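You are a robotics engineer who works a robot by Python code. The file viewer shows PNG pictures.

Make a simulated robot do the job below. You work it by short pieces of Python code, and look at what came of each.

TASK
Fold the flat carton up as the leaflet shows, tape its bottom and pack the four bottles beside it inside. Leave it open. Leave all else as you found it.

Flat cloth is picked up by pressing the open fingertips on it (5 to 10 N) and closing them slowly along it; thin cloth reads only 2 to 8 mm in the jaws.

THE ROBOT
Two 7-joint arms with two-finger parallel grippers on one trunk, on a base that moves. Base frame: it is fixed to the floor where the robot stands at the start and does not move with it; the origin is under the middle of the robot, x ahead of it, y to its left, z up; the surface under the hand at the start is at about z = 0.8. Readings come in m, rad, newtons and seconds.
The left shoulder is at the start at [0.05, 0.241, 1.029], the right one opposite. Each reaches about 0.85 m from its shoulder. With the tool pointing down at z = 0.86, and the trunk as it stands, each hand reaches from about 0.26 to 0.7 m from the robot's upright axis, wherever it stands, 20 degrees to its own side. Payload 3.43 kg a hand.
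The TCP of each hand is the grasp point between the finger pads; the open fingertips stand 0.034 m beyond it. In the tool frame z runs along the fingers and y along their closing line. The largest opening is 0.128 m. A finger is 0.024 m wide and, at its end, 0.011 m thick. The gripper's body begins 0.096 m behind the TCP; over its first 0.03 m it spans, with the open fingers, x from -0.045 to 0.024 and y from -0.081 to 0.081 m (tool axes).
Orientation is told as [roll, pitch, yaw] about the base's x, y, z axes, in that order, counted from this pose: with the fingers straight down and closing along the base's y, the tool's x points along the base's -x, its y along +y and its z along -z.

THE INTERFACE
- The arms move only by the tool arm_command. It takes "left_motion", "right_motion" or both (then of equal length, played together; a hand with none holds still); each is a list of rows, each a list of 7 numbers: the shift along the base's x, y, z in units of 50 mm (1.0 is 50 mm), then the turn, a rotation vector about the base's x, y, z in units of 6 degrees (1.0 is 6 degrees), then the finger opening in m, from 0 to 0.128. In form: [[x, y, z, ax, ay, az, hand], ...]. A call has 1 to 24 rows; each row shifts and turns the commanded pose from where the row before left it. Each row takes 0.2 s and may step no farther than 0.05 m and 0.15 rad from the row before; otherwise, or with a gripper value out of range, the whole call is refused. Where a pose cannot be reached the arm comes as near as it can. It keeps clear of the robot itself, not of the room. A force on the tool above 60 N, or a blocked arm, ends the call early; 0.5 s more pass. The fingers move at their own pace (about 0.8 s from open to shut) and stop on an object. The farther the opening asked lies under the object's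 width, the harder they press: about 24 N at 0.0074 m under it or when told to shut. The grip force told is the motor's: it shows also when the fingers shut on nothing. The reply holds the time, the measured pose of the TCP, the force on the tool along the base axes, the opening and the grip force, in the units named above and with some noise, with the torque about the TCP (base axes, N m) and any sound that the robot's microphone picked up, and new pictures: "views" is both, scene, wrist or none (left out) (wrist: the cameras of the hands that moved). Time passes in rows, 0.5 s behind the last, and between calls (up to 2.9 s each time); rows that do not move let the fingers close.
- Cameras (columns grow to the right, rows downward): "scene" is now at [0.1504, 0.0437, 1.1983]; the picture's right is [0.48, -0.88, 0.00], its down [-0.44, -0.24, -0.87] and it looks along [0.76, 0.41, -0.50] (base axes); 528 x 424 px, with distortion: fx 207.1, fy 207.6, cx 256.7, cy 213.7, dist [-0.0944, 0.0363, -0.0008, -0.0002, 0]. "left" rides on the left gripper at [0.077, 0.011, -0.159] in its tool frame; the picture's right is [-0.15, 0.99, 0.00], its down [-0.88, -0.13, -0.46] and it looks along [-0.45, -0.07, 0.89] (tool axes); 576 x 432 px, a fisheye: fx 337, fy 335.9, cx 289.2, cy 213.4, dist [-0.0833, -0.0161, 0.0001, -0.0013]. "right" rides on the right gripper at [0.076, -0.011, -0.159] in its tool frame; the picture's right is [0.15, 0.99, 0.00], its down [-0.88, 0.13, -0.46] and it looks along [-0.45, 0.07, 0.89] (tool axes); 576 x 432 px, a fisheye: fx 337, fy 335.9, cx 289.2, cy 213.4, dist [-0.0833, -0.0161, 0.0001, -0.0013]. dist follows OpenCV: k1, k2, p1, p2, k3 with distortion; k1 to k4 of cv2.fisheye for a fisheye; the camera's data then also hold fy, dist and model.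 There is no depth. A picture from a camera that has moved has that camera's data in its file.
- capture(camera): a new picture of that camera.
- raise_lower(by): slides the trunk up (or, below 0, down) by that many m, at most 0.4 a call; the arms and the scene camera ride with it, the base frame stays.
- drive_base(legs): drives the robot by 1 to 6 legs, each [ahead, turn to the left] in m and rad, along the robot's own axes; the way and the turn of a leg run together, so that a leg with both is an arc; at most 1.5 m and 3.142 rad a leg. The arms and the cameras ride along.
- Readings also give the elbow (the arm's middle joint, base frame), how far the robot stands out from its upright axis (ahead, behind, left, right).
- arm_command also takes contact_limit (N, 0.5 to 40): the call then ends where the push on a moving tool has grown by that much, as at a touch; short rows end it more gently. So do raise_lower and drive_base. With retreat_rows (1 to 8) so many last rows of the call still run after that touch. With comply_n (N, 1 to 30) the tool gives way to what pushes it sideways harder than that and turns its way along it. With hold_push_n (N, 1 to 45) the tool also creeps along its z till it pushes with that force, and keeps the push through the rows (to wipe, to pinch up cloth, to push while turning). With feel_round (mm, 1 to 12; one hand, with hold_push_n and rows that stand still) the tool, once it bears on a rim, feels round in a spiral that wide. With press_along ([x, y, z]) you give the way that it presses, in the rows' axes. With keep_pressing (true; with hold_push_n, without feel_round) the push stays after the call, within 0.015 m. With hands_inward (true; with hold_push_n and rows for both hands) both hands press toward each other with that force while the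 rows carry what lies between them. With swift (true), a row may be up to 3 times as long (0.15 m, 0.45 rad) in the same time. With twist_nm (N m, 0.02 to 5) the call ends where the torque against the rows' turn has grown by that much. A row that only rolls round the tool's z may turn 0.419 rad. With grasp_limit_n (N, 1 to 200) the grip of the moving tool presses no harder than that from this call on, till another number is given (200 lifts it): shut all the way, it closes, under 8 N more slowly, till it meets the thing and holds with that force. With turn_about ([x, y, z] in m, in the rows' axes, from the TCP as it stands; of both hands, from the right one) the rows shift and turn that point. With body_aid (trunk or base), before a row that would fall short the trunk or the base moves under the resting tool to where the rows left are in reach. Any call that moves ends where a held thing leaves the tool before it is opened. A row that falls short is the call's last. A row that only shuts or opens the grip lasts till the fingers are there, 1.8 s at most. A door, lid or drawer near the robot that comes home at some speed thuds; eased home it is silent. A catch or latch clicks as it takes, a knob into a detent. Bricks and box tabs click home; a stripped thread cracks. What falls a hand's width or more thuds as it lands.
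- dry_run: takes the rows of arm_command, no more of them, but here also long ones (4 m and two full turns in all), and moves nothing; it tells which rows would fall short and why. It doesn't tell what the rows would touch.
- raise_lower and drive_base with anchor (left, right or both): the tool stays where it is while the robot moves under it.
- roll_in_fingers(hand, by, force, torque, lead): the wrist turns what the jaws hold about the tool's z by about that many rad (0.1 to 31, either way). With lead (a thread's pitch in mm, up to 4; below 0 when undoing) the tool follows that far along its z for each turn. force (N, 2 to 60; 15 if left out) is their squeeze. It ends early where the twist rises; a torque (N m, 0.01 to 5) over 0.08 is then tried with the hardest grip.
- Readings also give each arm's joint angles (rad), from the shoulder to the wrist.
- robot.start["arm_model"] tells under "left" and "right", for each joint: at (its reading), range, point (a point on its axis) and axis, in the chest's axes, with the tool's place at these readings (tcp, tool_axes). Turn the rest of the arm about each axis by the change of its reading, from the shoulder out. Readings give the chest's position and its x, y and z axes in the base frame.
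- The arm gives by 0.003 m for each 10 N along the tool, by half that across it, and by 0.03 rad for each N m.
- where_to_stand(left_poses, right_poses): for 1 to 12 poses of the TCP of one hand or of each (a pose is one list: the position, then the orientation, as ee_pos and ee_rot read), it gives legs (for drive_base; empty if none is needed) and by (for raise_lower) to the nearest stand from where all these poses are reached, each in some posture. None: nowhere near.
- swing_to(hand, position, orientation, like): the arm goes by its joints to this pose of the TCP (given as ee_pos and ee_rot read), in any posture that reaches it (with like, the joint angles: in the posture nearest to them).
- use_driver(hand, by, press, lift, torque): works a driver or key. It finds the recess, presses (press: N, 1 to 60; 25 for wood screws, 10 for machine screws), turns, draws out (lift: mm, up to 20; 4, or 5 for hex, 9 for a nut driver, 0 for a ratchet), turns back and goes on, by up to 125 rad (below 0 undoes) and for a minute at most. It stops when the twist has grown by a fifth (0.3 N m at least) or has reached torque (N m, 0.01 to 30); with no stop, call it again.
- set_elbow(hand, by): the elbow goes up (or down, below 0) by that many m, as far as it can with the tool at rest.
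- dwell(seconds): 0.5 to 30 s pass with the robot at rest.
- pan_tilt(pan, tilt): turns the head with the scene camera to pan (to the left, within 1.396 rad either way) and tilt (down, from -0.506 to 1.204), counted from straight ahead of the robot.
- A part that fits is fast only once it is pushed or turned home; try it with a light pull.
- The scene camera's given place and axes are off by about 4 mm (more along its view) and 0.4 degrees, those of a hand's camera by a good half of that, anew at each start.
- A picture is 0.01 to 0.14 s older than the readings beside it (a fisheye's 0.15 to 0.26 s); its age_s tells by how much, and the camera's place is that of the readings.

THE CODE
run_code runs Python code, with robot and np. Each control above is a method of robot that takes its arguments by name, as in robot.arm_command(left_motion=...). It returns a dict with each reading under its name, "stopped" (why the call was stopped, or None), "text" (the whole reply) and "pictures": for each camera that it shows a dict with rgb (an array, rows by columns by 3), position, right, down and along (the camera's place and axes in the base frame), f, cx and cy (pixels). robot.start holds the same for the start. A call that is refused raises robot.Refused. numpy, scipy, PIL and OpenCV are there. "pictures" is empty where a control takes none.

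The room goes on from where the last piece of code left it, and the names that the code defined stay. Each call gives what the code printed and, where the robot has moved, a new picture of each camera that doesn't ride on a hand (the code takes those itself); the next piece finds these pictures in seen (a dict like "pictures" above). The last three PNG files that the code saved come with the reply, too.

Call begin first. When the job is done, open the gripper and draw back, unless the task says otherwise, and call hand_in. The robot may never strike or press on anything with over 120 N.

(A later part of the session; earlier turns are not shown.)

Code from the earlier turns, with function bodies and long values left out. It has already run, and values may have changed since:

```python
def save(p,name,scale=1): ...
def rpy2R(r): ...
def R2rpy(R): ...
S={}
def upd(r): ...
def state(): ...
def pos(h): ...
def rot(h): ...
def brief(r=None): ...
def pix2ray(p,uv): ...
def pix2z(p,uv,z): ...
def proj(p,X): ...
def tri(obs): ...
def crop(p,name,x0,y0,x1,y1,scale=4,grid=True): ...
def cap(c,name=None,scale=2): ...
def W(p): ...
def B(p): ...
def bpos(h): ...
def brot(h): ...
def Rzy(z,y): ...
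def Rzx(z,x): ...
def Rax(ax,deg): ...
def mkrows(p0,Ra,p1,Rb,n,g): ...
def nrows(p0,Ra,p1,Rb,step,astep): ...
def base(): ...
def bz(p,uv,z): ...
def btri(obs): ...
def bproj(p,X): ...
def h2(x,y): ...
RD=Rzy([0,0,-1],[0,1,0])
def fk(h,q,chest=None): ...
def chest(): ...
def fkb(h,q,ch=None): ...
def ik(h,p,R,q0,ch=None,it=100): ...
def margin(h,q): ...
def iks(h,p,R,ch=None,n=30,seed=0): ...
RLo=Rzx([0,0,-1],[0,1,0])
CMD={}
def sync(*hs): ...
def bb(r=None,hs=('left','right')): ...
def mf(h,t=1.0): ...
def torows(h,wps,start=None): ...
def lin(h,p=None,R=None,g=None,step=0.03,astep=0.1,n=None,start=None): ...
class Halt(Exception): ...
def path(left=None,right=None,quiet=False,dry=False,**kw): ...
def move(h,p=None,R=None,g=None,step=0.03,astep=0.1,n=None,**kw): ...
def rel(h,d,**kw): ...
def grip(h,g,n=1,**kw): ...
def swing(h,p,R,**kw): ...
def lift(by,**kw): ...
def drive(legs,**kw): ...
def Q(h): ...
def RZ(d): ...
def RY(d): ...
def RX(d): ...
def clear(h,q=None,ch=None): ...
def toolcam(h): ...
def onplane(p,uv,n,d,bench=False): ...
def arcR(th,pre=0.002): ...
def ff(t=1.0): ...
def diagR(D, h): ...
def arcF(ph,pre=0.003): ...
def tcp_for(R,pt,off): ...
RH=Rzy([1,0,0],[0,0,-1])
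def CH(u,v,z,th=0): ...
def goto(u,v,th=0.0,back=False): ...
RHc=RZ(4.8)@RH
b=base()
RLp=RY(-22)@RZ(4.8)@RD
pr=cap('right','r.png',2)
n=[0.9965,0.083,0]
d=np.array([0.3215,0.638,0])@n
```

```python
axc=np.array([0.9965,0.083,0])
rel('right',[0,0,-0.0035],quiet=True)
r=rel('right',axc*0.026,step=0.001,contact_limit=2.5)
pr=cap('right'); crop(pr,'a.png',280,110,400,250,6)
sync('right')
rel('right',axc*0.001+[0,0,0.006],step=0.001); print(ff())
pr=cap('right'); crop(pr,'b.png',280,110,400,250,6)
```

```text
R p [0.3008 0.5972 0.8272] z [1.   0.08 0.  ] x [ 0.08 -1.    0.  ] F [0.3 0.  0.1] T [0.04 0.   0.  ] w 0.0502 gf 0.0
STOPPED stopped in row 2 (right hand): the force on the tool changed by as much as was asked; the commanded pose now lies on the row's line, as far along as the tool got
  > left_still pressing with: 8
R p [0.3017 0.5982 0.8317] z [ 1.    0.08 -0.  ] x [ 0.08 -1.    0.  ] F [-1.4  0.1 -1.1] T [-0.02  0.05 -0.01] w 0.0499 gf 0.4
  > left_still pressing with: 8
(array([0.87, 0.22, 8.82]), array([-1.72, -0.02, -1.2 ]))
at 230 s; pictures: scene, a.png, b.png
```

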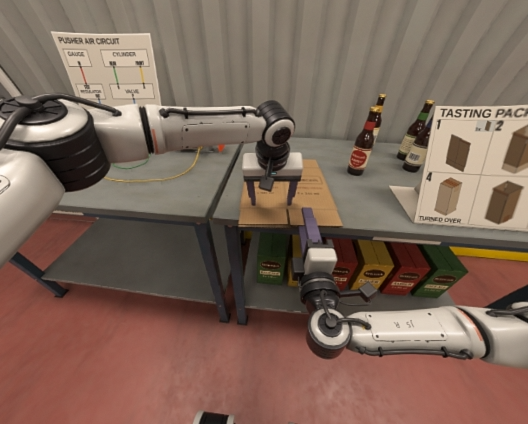

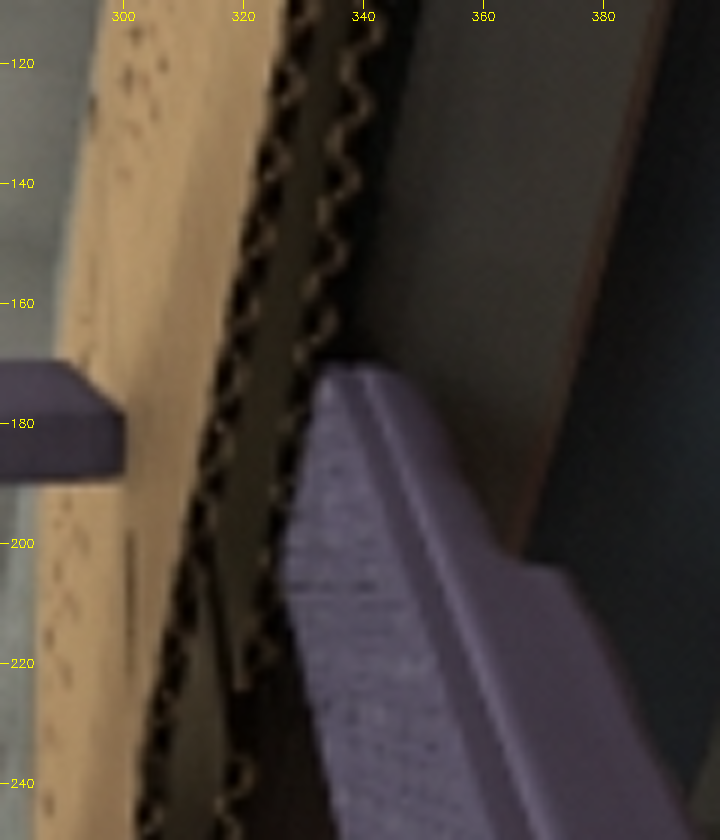

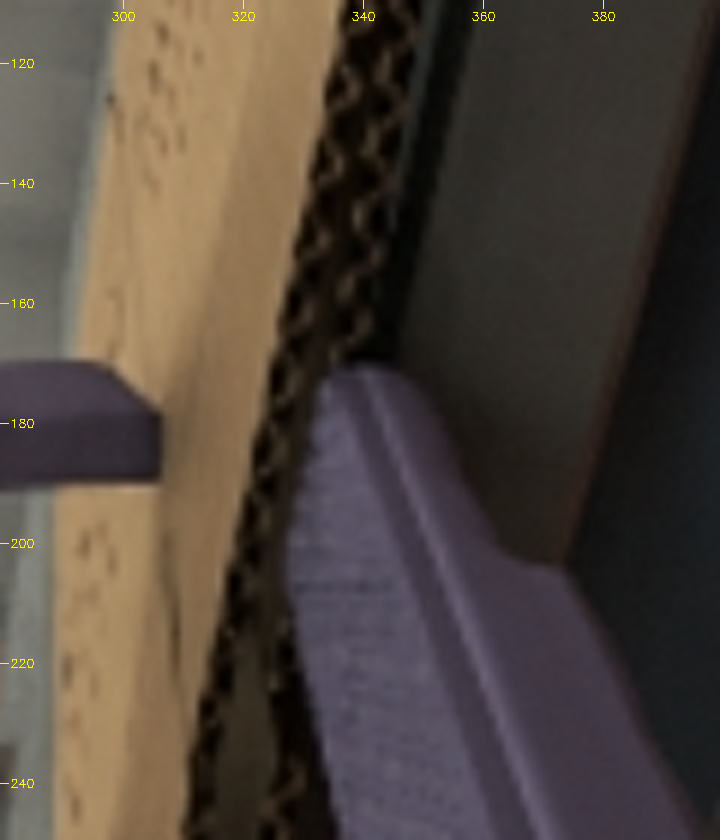

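```python
rel('right',-axc*0.0012,quiet=True); print(ff(),bpos('right'))
for k in range(4):
    rel('right',[0,0,0.004],step=0.001,quiet=True); print(ff(),bpos('right'))
    if k==1: pr=cap('right'); crop(pr,'a.png',280,110,400,250,6)
pr=cap('right'); crop(pr,'b.png',280,110,400,250,6)
```

```text
(array([1.19, 0.44, 9.05]), array([ 0.09,  0.02, -0.09])) [0.3003 0.5978 0.8325]
(array([0.82, 0.72, 8.93]), array([-0.64,  0.02, -0.5 ])) [0.2995 0.5984 0.836 ]
(array([0.36, 0.6 , 9.13]), array([ 0.73,  0.31, -1.78])) [0.3002 0.5983 0.8425]
(array([0.68, 0.62, 9.11]), array([-1.06, -0.44, -1.77])) [0.3002 0.5977 0.8441]
(array([0.44, 0.56, 9.31]), array([-0.99, -0.44, -2.31])) [0.3011 0.5973 0.8483]
at 240 s; pictures: scene, a.png, b.png
```

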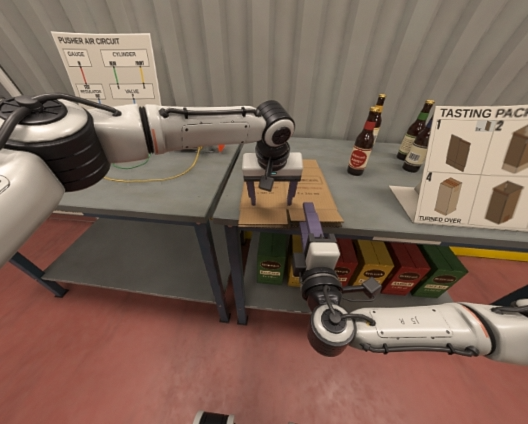

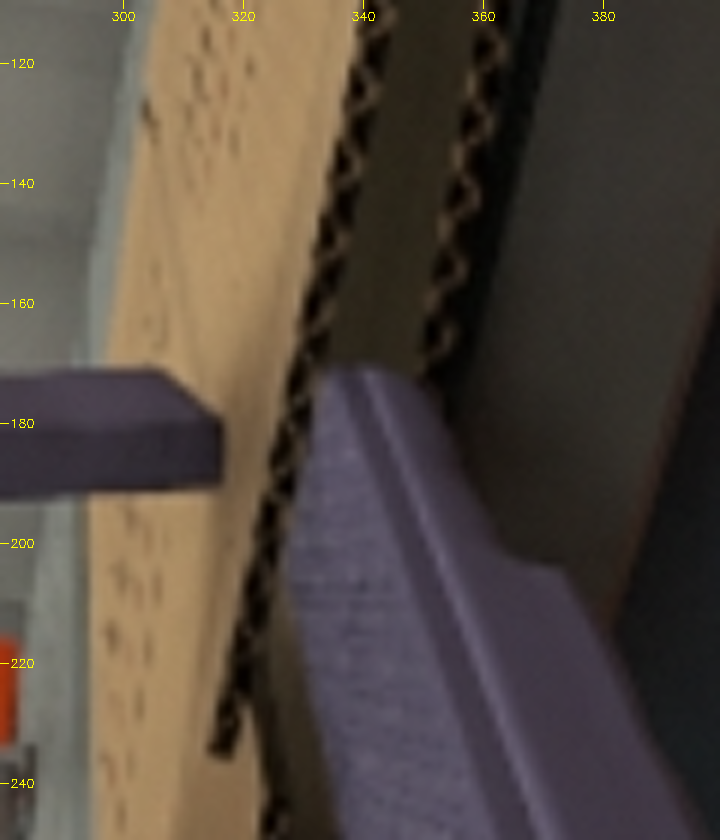

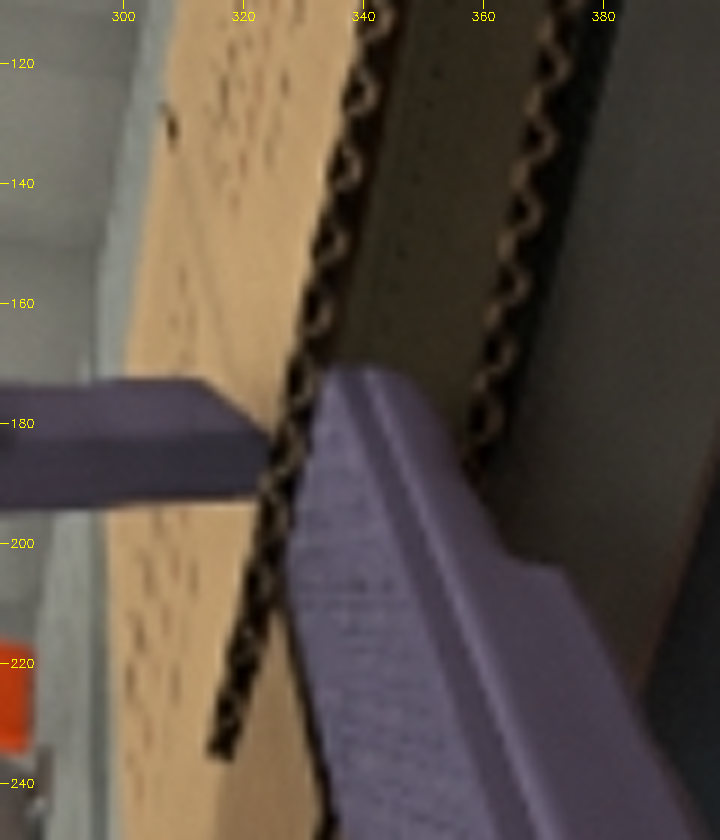

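```python
rel('right',axc*0.012,step=0.002,quiet=True); print(ff(),bpos('right'))
rel('right',axc*0.012+[0,0,-0.002],step=0.002,quiet=True); print(ff(),bpos('right'))
pr=cap('right','r.png',2)
```

```text
(array([1.05, 0.18, 8.96]), array([-3.12,  0.09, -2.64])) [0.3109 0.599  0.8465]
(array([2.26, 0.26, 9.07]), array([-3.44, -0.09, -3.09])) [0.3233 0.6004 0.8452]
at 245 s; pictures: scene, r.png
```

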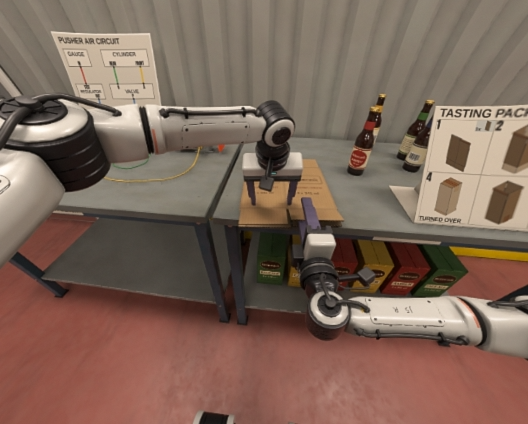

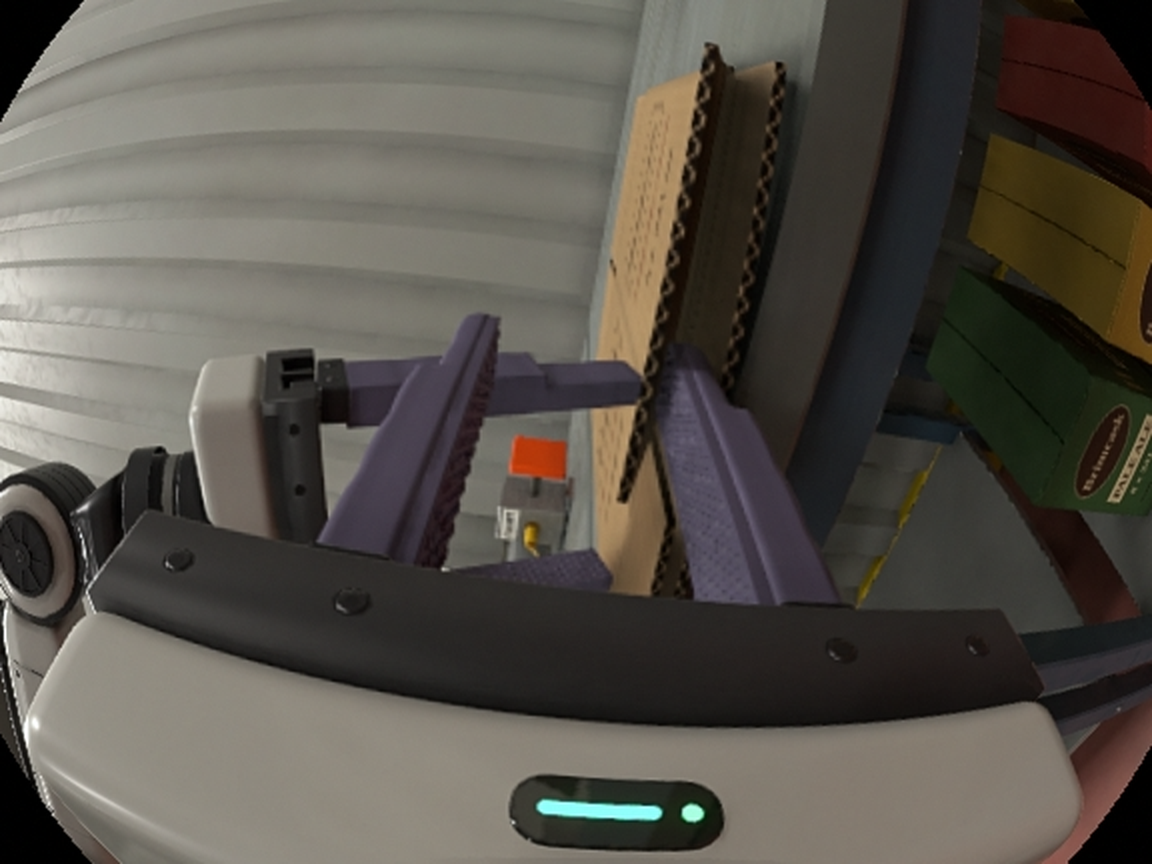

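```python
pl=cap('left','l.png',2)
print(bproj(pl,[bpos('right')+brot('right')@[x,-0.025-0.008,0.034] for x in(-.012,.012)])*2)
```

```text
[[212.1916 405.5652]
 [141.1252 418.1838]]
at 245 s; pictures: l.png
```

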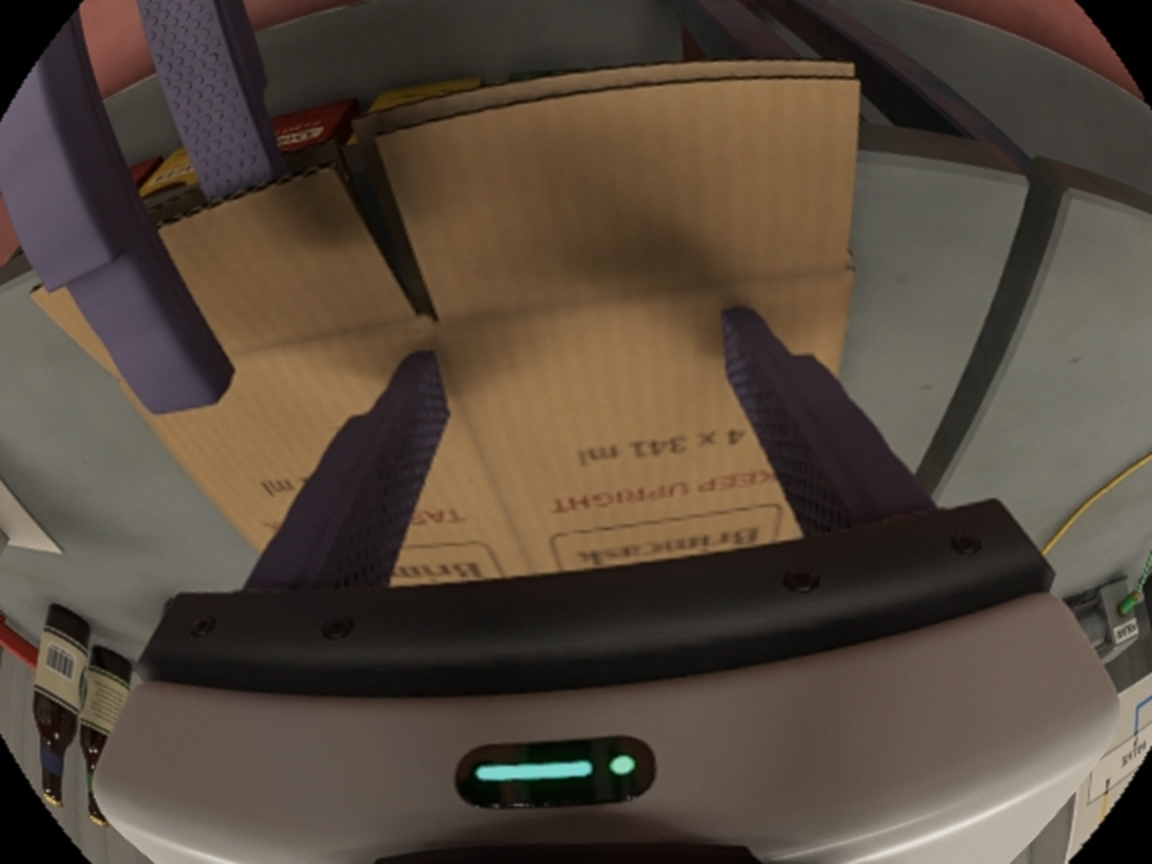

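```python
sl=bz(pl,h2(428,319),0.811)[0]; cl=bz(pl,h2(851,267),0.807)[0]; print(sl,cl,bz(pl,h2(853,64),0.803),bz(pl,h2(352,119),0.803),bz(pl,h2(859,80),0.807),bz(pl,h2(377,136),0.811))
lat=np.array([-0.083,0.9965,0])
ctip=sl-lat*0.025-axc*0.024; ctip[2]=0.817
Rp=RZ(4.8)@RY(19)@RZ(25)@RH
print(ctip,Rp[:,2])
offR=np.array([0,0.02,0.034])
tip0=CMD['right'][0]+CMD['right'][1]@[0,0.025,0.034]; print(tip0)
wps=[]
for k in range(1,13):
    s=k/12
    R=RZ(4.8)@RY(19*min(1,s*1.3))@RZ(25*s)@RH
    g=0.05-0.02*s
    wps.append((tcp_for(R,tip0+(ctip-tip0)*s,[0,g/2,0.034]),R,g))
path(right=wps,dry=True)
```

```text
[0.3949 0.6466 0.811 ] [0.3843 0.7758 0.807 ] [[0.3176 0.7676 0.803 ]] [[0.3288 0.6364 0.803 ]] [[0.321 0.768 0.807]] [[0.3321 0.6449 0.811 ]]
[0.3731 0.6197 0.817 ] [ 0.8186  0.4928 -0.2951]
[0.3583 0.6021 0.8222]
every row is in reach
at 245 s; pictures: scene
```

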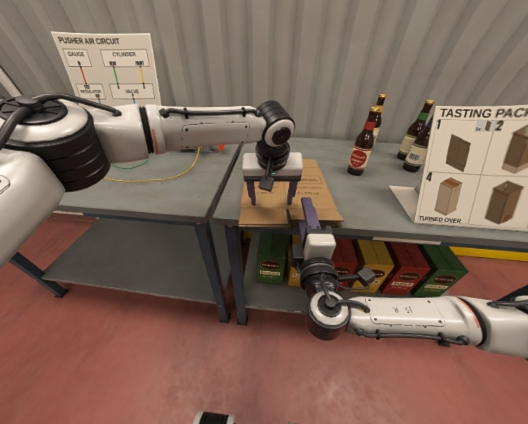

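```python
path(right=wps); print(ff())
# shut while keeping the lower pad in place
wps=[(tcp_for(Rp,ctip,[0,g/2,0.034]),Rp,g) for g in np.linspace(0.03,0.004,10)[1:]]
path(right=wps,quiet=True)
grip('right',0.0,n=3); print(ff())
pl=cap('left','l.png',2); pr=cap('right','r.png',2)
```

```text
R p [0.35   0.6042 0.8406] z [ 0.82  0.5  -0.29] x [ 0.48 -0.87 -0.14] F [-3.2  1.1 -1.8] T [-0.01 -0.01 -0.03] w 0.0301 gf 1.2
  > left_still pressing with: 8
(array([2.47, 0.12, 8.93]), array([-1.46,  1.08, -1.89]))
R p [0.3471 0.6032 0.8285] z [ 0.82  0.49 -0.29] x [ 0.48 -0.87 -0.13] F [-0.1  0.4  2.3] T [ 0.07 -0.26 -0.01] w 0.0026 gf 23.6
  > left_still pressing with: 8
(array([ 2.57,  0.49, 10.01]), array([0.75, 0.19, 2.61]))
at 254 s; pictures: scene, l.png, r.png
```

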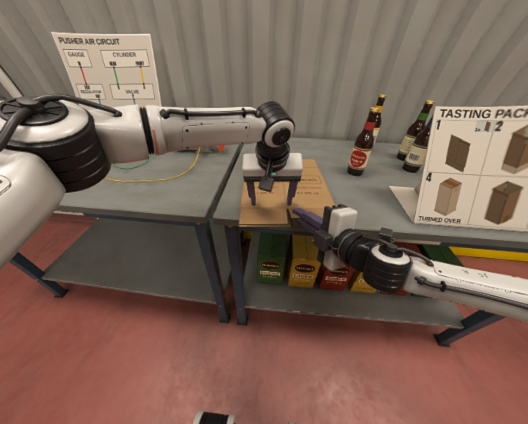

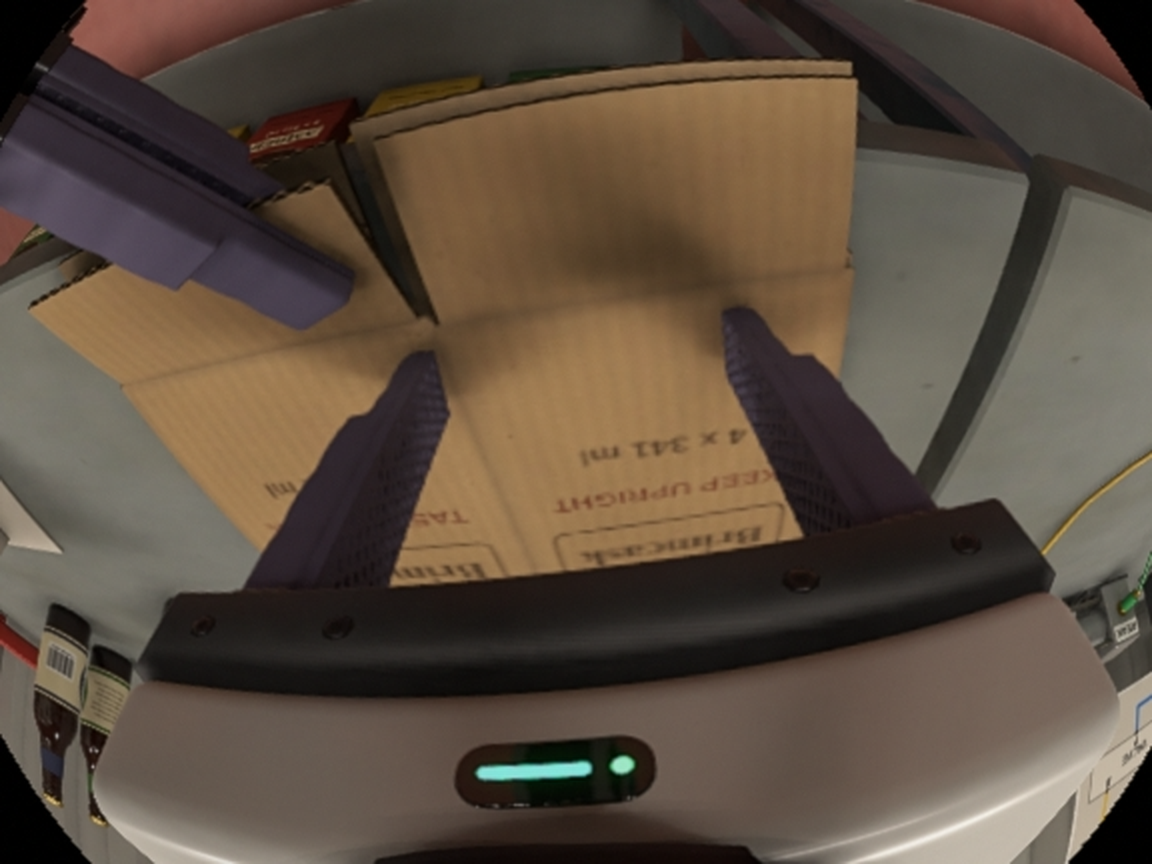

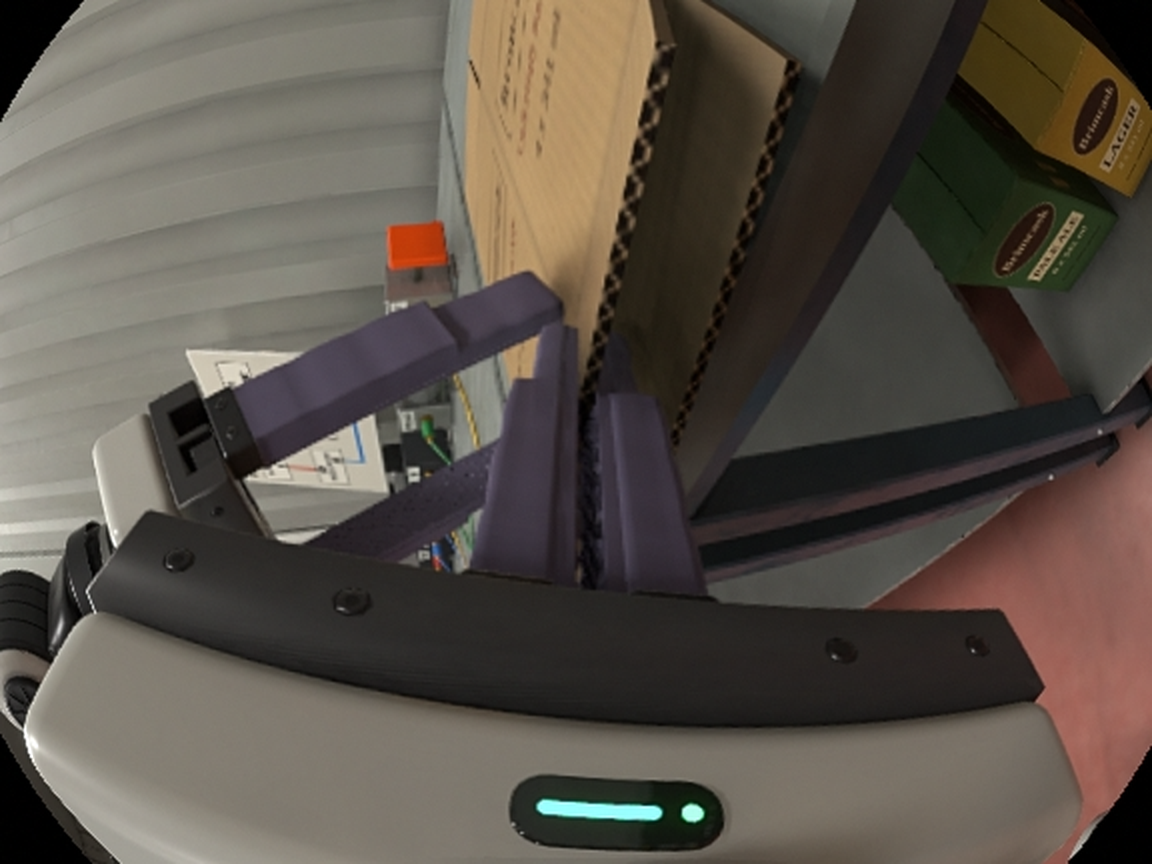

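```python
sync('left')
rel('left',[0,0,0.06]); print(ff())
move('left',[0.36,0.80,0.95],RY(-22)@RLo,g=0.05)
drive([[-0.057,0]]); bb(); print(ff())
RHL=Rzy([1,0,0],[0,0,1]); print(RHL[:,0])
RLh=RZ(4.8-25)@RHL
w=lin('left',[0.24,0.78,0.88],RZ(-20)@RY(-60)@RLo); w+=lin('left',[0.2,0.72,0.82],RLh,start=w[-1][:2])
path(left=w,dry=True)
```

```text
L p [0.4005 0.6921 0.9024] z [ 0.38 -0.   -0.93] x [-0.92 -0.08 -0.37] F [-0.5 -0.1  0.7] T [-0.03  0.01 -0.04] w 0.0899 gf 0.0
(array([-0.31, -0.16,  0.06]), array([-0.42, -0.5 ,  3.07]))
L p [0.3585 0.8016 0.9447] z [ 0.38  0.01 -0.92] x [0.   1.   0.01] F [-0.6  0.2  1. ] T [0.03 0.01 0.02] w 0.05 gf 0.1
base [-0.2717  0.6608  0.0303] None
L p [0.3015 0.7994 0.9444] z [ 0.38  0.01 -0.93] x [-0.    1.    0.01] F [ 0.3  0.2 -0.1] T [ 0.01 -0.03 -0.02] w 0.05 gf 0.1
R p [0.2882 0.6015 0.8288] z [ 0.82  0.5  -0.28] x [ 0.48 -0.87 -0.13] F [1.  0.4 0. ] T [ 0.03 -0.19 -0.02] w 0.0026 gf 24.2
(array([ 0.11, -0.01, -0.33]), array([ 0.62, -0.01, -0.1 ]))
[0. 1. 0.]
every row is in reach
at 263 s; pictures: scene
```

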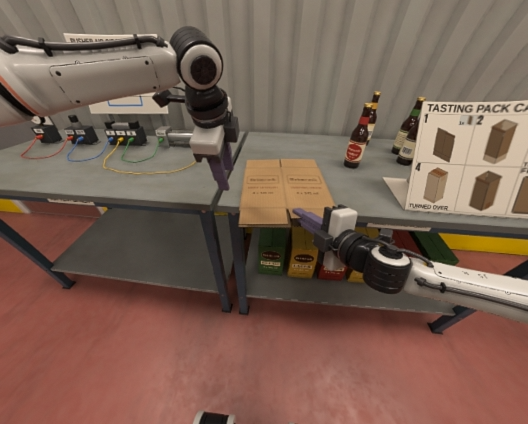

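```python
w=lin('left',[0.21,0.78,0.89],RZ(-20)@RY(-60)@RLo); w+=lin('left',[0.19,0.72,0.81],RLh,start=w[-1][:2])
path(left=w); print(Q('left'))
pl=cap('left','l.png',2); pr=cap('right','r.png',2)
```

```text
L p [0.1897 0.7196 0.8092] z [ 0.94 -0.34  0.  ] x [0.34 0.94 0.  ] F [-0.   0.1 -0.4] T [-0.    0.01  0.01] w 0.05 gf 0.0
[ 1.178  0.642 -2.051  2.21  -0.777 -1.405  0.33 ]
at 266 s; pictures: scene, l.png, r.png
```

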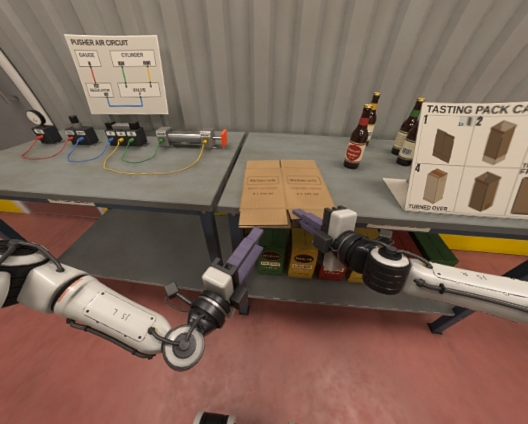

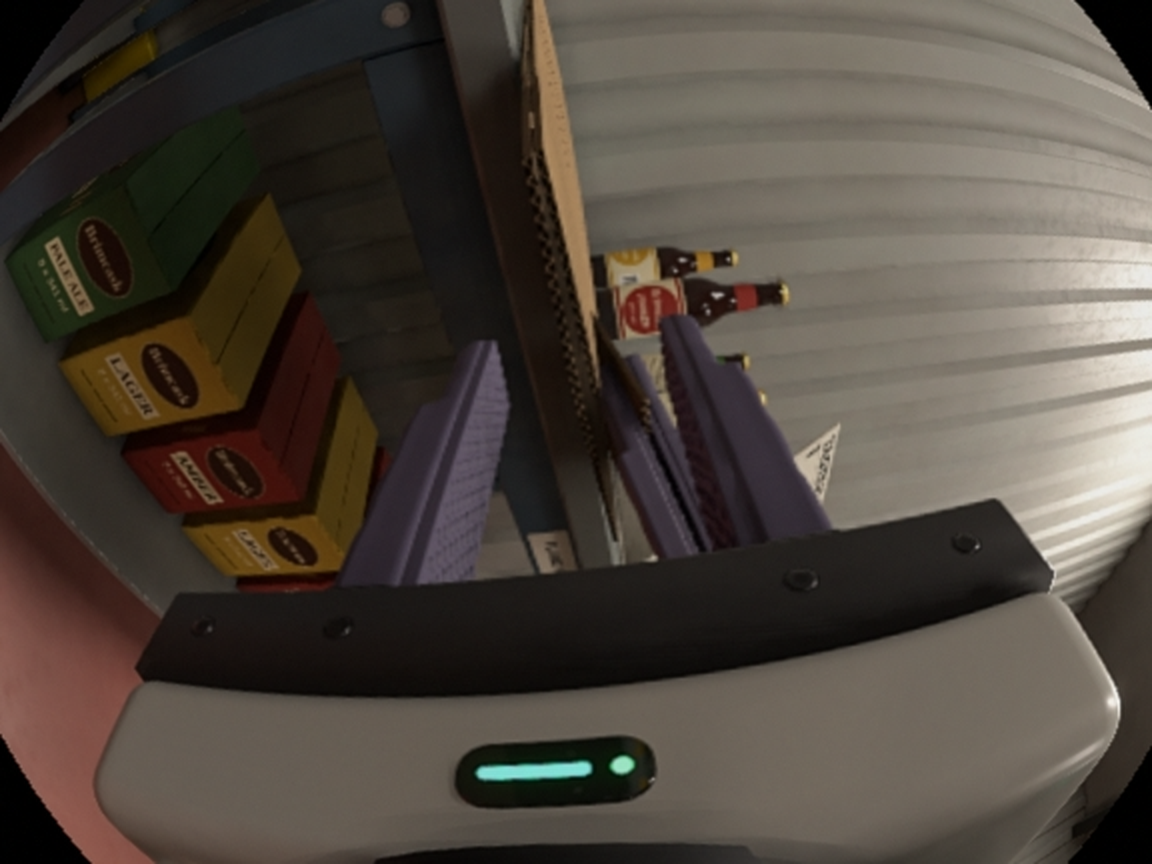

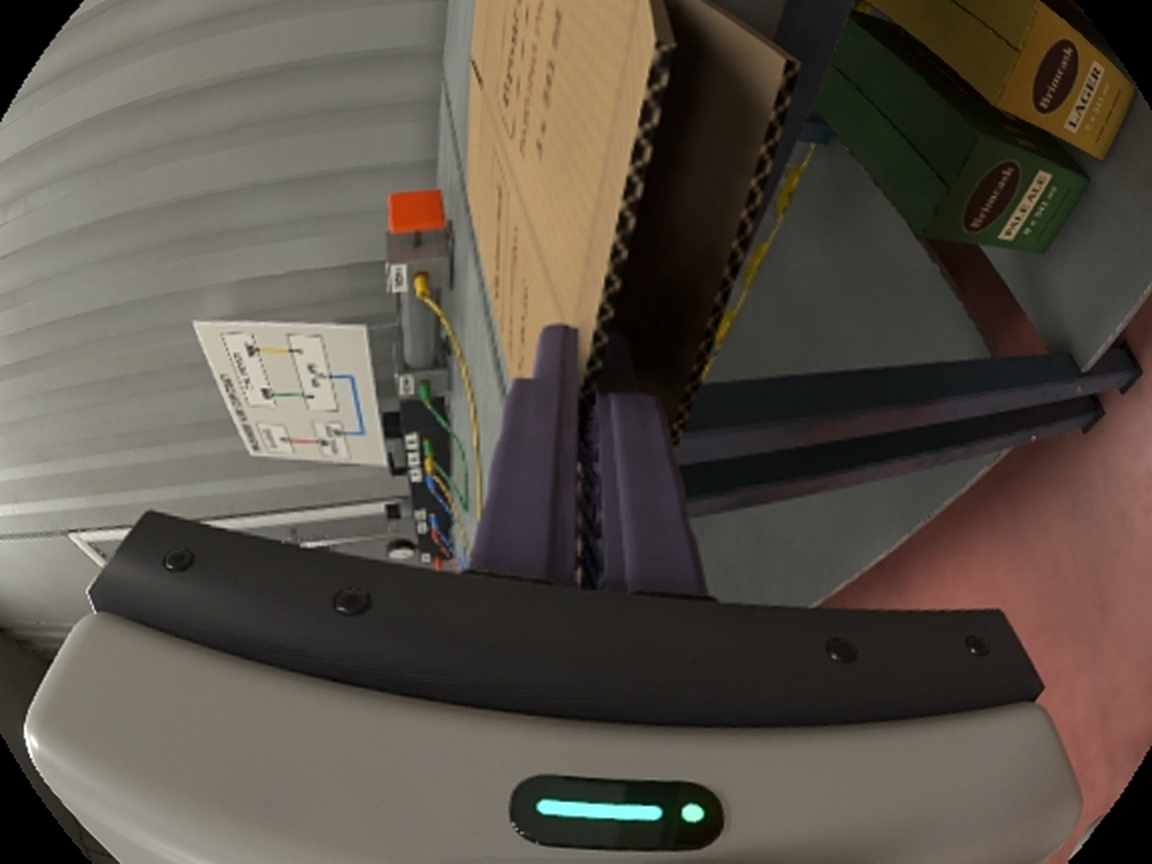

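```python
axc=np.array([np.cos(np.radians(5.3)),np.sin(np.radians(5.3)),0]); lat=np.array([-axc[1],axc[0],0])
RLa=RZ(5.3)@RHL
move('left',[0.213,0.672,0.7815],RLa,step=0.015); print(Q('left'))
sync('left'); move('left',[0.218,0.672,0.7815],RLa,quiet=True)
r=rel('left',axc*0.024,step=0.001,contact_limit=2.0)
pl=cap('left'); crop(pl,'a.png',280,110,400,250,6)
```

```text
L p [0.2116 0.6722 0.7806] z [1.   0.09 0.  ] x [-0.09  1.    0.01] F [ 0.1 -0.4  0. ] T [-0.02 -0.04  0.  ] w 0.05 gf 0.0
[ 0.934  0.178 -1.796  1.836 -0.663 -1.843  0.119]
L p [0.2405 0.6743 0.7822] z [1.   0.09 0.01] x [-0.09  1.   -0.  ] F [-0.2  0.2  1.1] T [ 0.02 -0.02  0.01] w 0.05 gf 0.2
STOPPED stopped in row 22 (left hand): the force on the tool changed by as much as was asked; the commanded pose now lies on the row's line, as far along as the tool got
at 273 s; pictures: scene, a.png
```

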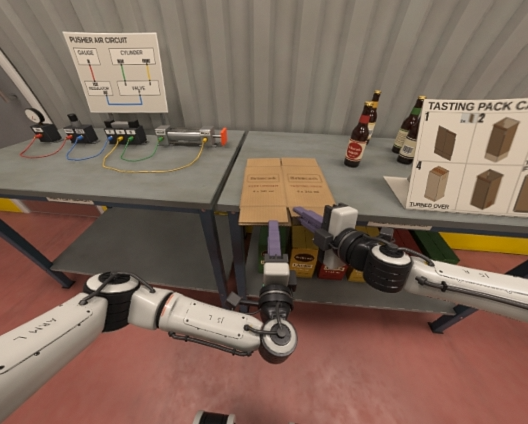

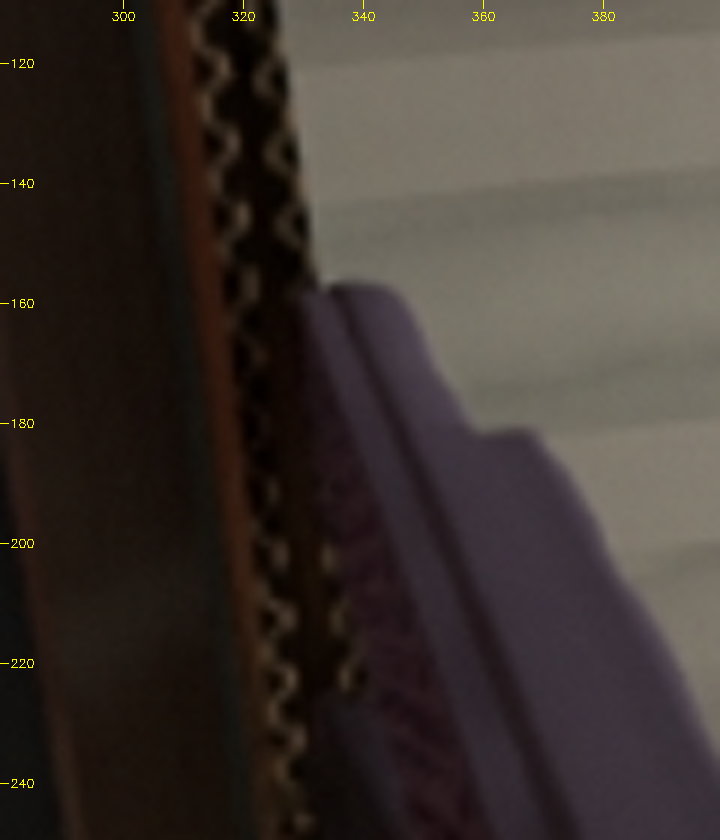

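```python
sync('left'); print(bpos('left'))
rel('left',-axc*0.0005,quiet=True)
for k in range(5):
    rel('left',[0,0,-0.004],step=0.001,quiet=True); print(ff(0.6),bpos('left'))
    if k==1: pl=cap('left'); crop(pl,'a.png',280,110,400,250,6)
pl=cap('left'); crop(pl,'b.png',280,110,400,250,6)
```

```text
[0.2404 0.6743 0.7822]
(array([-0.12,  0.16, -0.02]), array([-0.01, -0.16, -0.25])) [0.2375 0.6745 0.7772]
(array([-0.02,  0.61,  0.63]), array([ 0.12, -0.47, -0.71])) [0.2385 0.6743 0.7754]
(array([0.23, 0.07, 1.47]), array([ 0.74, -0.63, -0.99])) [0.2393 0.6759 0.7706]
(array([ 0.5 , -0.44,  2.21]), array([ 0.27, -0.33, -0.8 ])) [0.2398 0.6746 0.7663]
(array([-0.71,  0.51,  2.97]), array([ 0.25,  0.47, -0.69])) [0.2405 0.6738 0.7633]
at 283 s; pictures: scene, a.png, b.png
```

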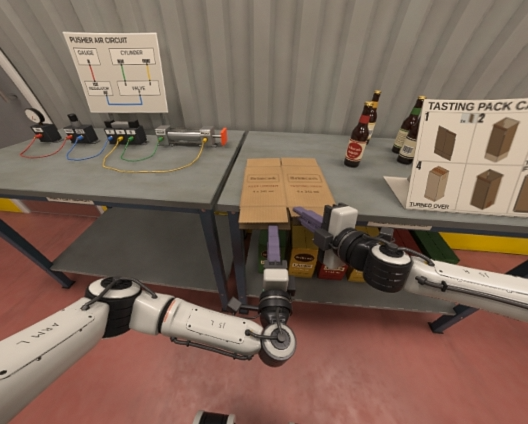

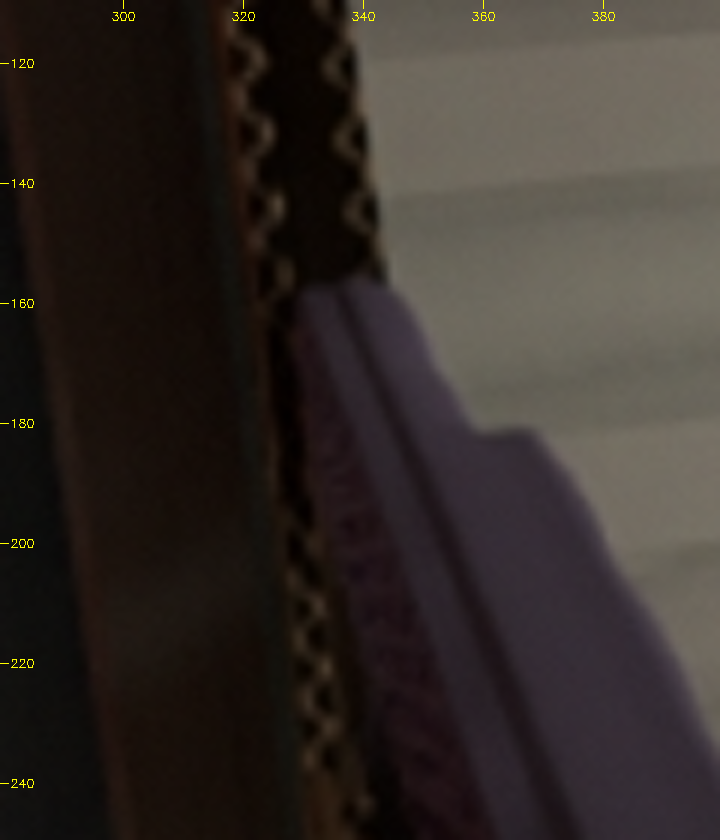

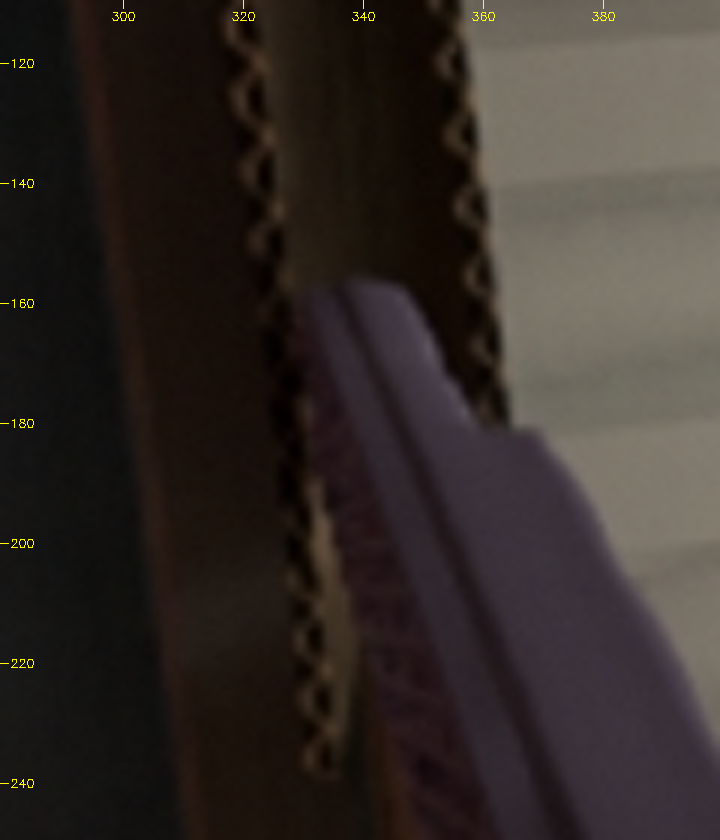

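```python
tip0=CMD['left'][0]+CMD['left'][1]@[0,0.025,0.034]; print(tip0)
ltip=np.array([0.3135,0.662,0.7945])
wps=[]
for k in range(1,17):
    s=k/16
    R=RZ(5.3)@RY(-19*s)@RZ(-25*max(0,(s-0.3)/0.7))@RHL
    g=0.05-0.025*s
    t=tip0+(ltip-tip0)*s; t[2]=tip0[2]+(ltip[2]-tip0[2])*s*s
    wps.append((tcp_for(R,t,[0,g/2,0.034]),R,g))
RpL=wps[-1][1]
r=path(left=wps,dry=True)
if 'every row' in r['text']:
    path(left=wps); print(ff())
    pl=cap('left','l.png',2)
    ps=cap('scene'); crop(ps,'s.png',200,140,380,300,5)
```

```text
[0.2736 0.6775 0.7874]
every row is in reach
L p [0.2861 0.6734 0.7727] z [ 0.89 -0.34  0.29] x [0.32 0.94 0.14] F [-2.5  1.2  2.2] T [ 0.01  0.   -0.02] w 0.0271 gf 0.9
(array([-2.37, -0.02,  2.28]), array([ 3.38, -0.36, -0.42]))
at 287 s; pictures: scene, l.png, s.png
```

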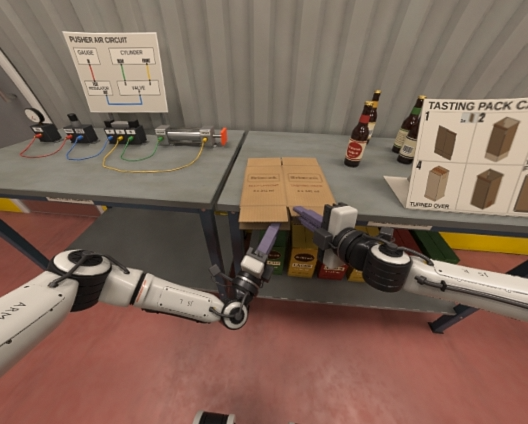

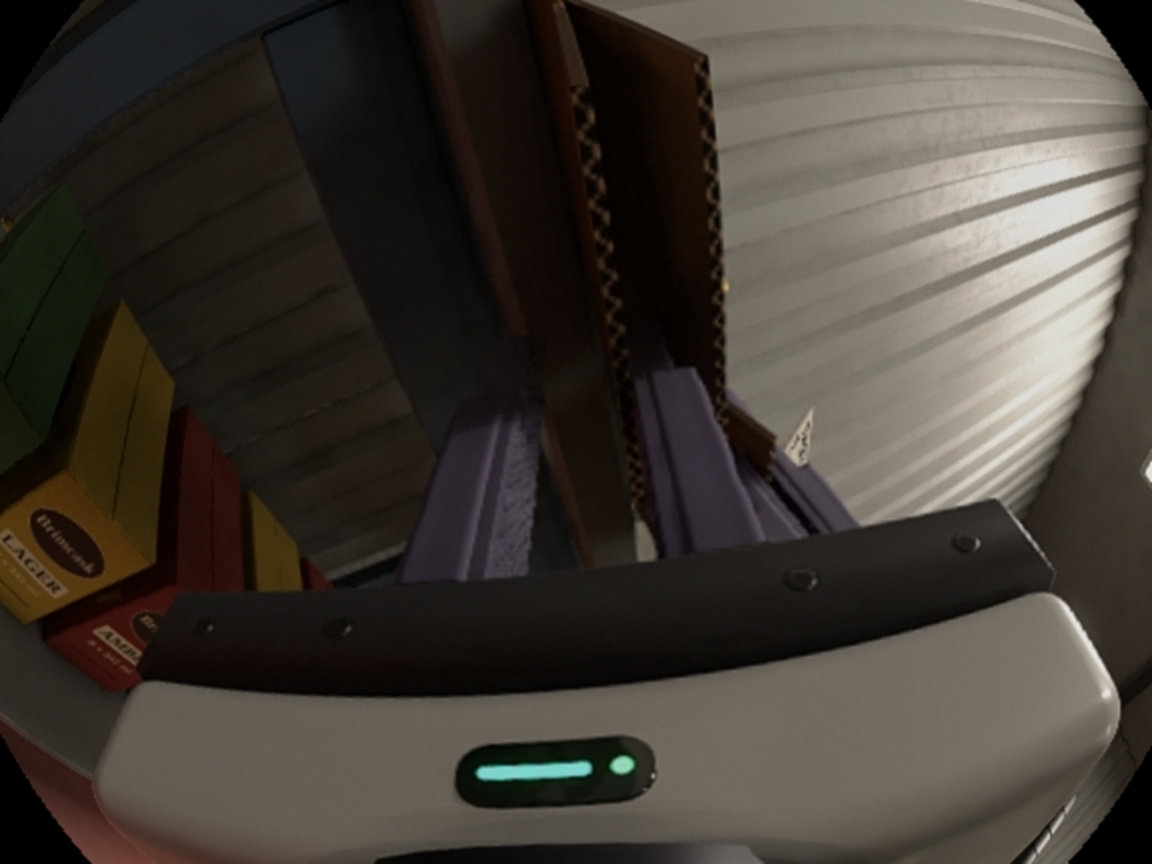

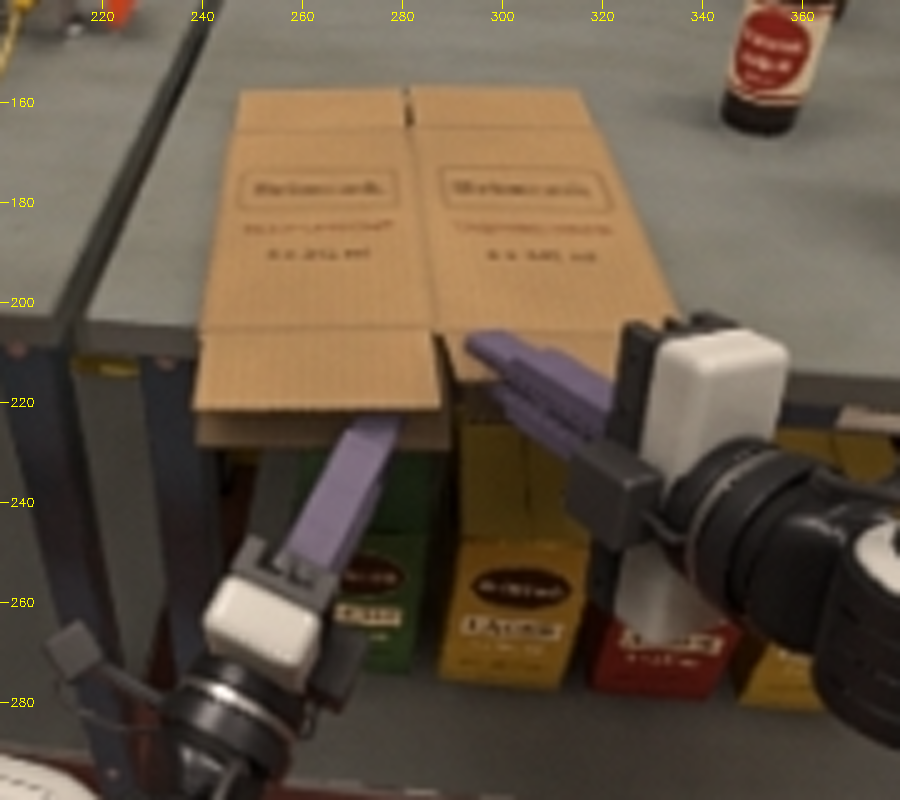

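```python
wps=[(tcp_for(RpL,ltip,[0,g/2,0.034]),RpL,g) for g in np.linspace(0.025,0.004,8)[1:]]
path(left=wps,quiet=True); grip('left',0.0,n=3); print(ff())
sync(); pR0,RR0=CMD['right']
def openR(th):
    t=np.radians(th);t0=np.radians(2)
    return pR0+lat*0.131*(np.cos(t0)-np.cos(t))+np.array([0,0,0.131*(np.sin(t)-np.sin(t0))])
th=2
for b in(5,9,14,20):
    path(right=[(openR(t),RR0,0.0) for t in np.linspace(th,b,5)[1:]],quiet=True); th=b
    f=ff(0.6); print(b,f,bpos('right')-pR0,S['left_grip_width'],S['right_grip_width'],B(S['left_wrist_torque']).round(2),B(S['right_wrist_torque']).round(2))
    if np.abs(f).max()>16: break
ps=cap('scene'); crop(ps,'s.png',200,140,380,300,5)
```

```text
L p [0.282  0.6729 0.7833] z [ 0.89 -0.34  0.29] x [0.31 0.94 0.14] F [-0.5  0.2  0.3] T [ 0.01  0.09 -0.01] w 0.0027 gf 24.1
(array([-0.54, -0.17,  0.35]), array([ 0.75,  0.02, -0.56]))
5 (array([-1.85, -0.65,  0.73]), array([ 1.42,  0.26, -1.61])) [-0.0004 -0.0007  0.0066] 0.0027 0.0026 [-0.01  0.06 -0.05] [-0.02 -0.07 -0.1 ]
9 (array([-0.82, -0.57,  1.86]), array([ 1.16,  0.07, -2.69])) [0.0008 0.0007 0.0151] 0.0027 0.0026 [-0.02  0.08  0.02] [-0.08 -0.02 -0.01]
14 (array([-0.73,  0.31,  2.82]), array([ 0.96, -0.68, -3.55])) [0.0001 0.0038 0.0274] 0.0027 0.0026 [-0.05 -0.05 -0.03] [-0.17  0.   -0.11]
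20 (array([-1.99,  1.06,  3.27]), array([ 2.13, -0.72, -4.33])) [-0.0013  0.0067  0.0396] 0.0027 0.0026 [-0.1  -0.09 -0.05] [-0.21  0.04 -0.1 ]
at 298 s; pictures: scene, s.png
```

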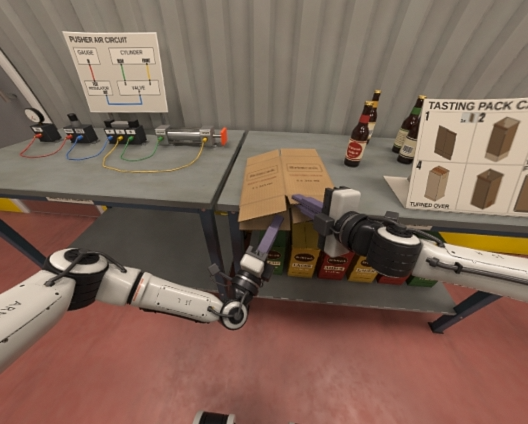

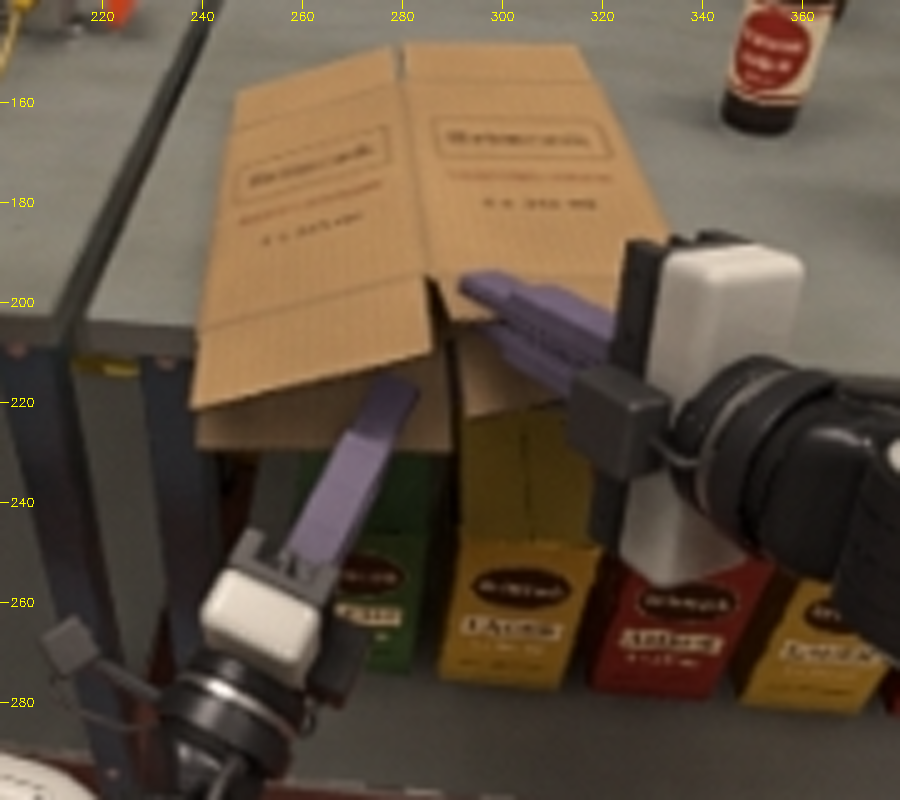

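```python
for b in(35,50,65,80,90):
    path(right=[(openR(t),RR0,0.0) for t in np.linspace(th,b,7)[1:]],quiet=True); th=b
    f=ff(0.6); t=np.radians(b); tang=lat*np.sin(t)+np.array([0,0,np.cos(t)])
    print(b,f,'Ft',round(f[0]@tang,2),round(f[1]@tang,2),bpos('right')-pR0,S['left_grip_width'],S['right_grip_width'],B(S['left_wrist_torque']).round(2),B(S['right_wrist_torque']).round(2))
    if np.abs(f).max()>16: break
ps=cap('scene'); crop(ps,'s.png',170,100,380,300,5)
pl=cap('left','l.png',2)
```

```text
35 (array([-2.54,  1.9 ,  3.64]), array([ 2.63, -2.43, -4.62])) Ft 4.2 -5.31 [-0.0027  0.0238  0.0694] 0.0027 0.0026 [-0.2  -0.13 -0.02] [-0.29  0.   -0.07]
50 (array([-1.4 ,  3.16,  2.81]), array([ 1.69, -2.84, -4.7 ])) Ft 4.32 -5.31 [-0.0047  0.0461  0.0964] 0.0027 0.0026 [-0.19 -0.07  0.02] [-0.32  0.05 -0.04]
65 (array([-1.02,  3.93,  3.16]), array([ 1.69, -3.61, -4.38])) Ft 4.97 -5.25 [-0.0075  0.0746  0.115 ] 0.0027 0.0026 [-0.21 -0.01  0.05] [-0.29  0.02 -0.03]
80 (array([-0.75,  3.84,  2.65]), array([ 1.25, -4.18, -1.01])) Ft 4.29 -4.39 [-0.0101  0.1063  0.1255] 0.0027 0.0026 [-0.19 -0.08  0.04] [-0.24 -0.16 -0.04]
90 (array([-0.86,  3.98,  2.34]), array([ 0.93, -4.52,  0.46])) Ft 4.04 -4.59 [-0.0119  0.1284  0.1283] 0.0027 0.0026 [-0.16 -0.07  0.04] [-0.16 -0.2  -0.02]
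at 309 s; pictures: scene, s.png, l.png
```

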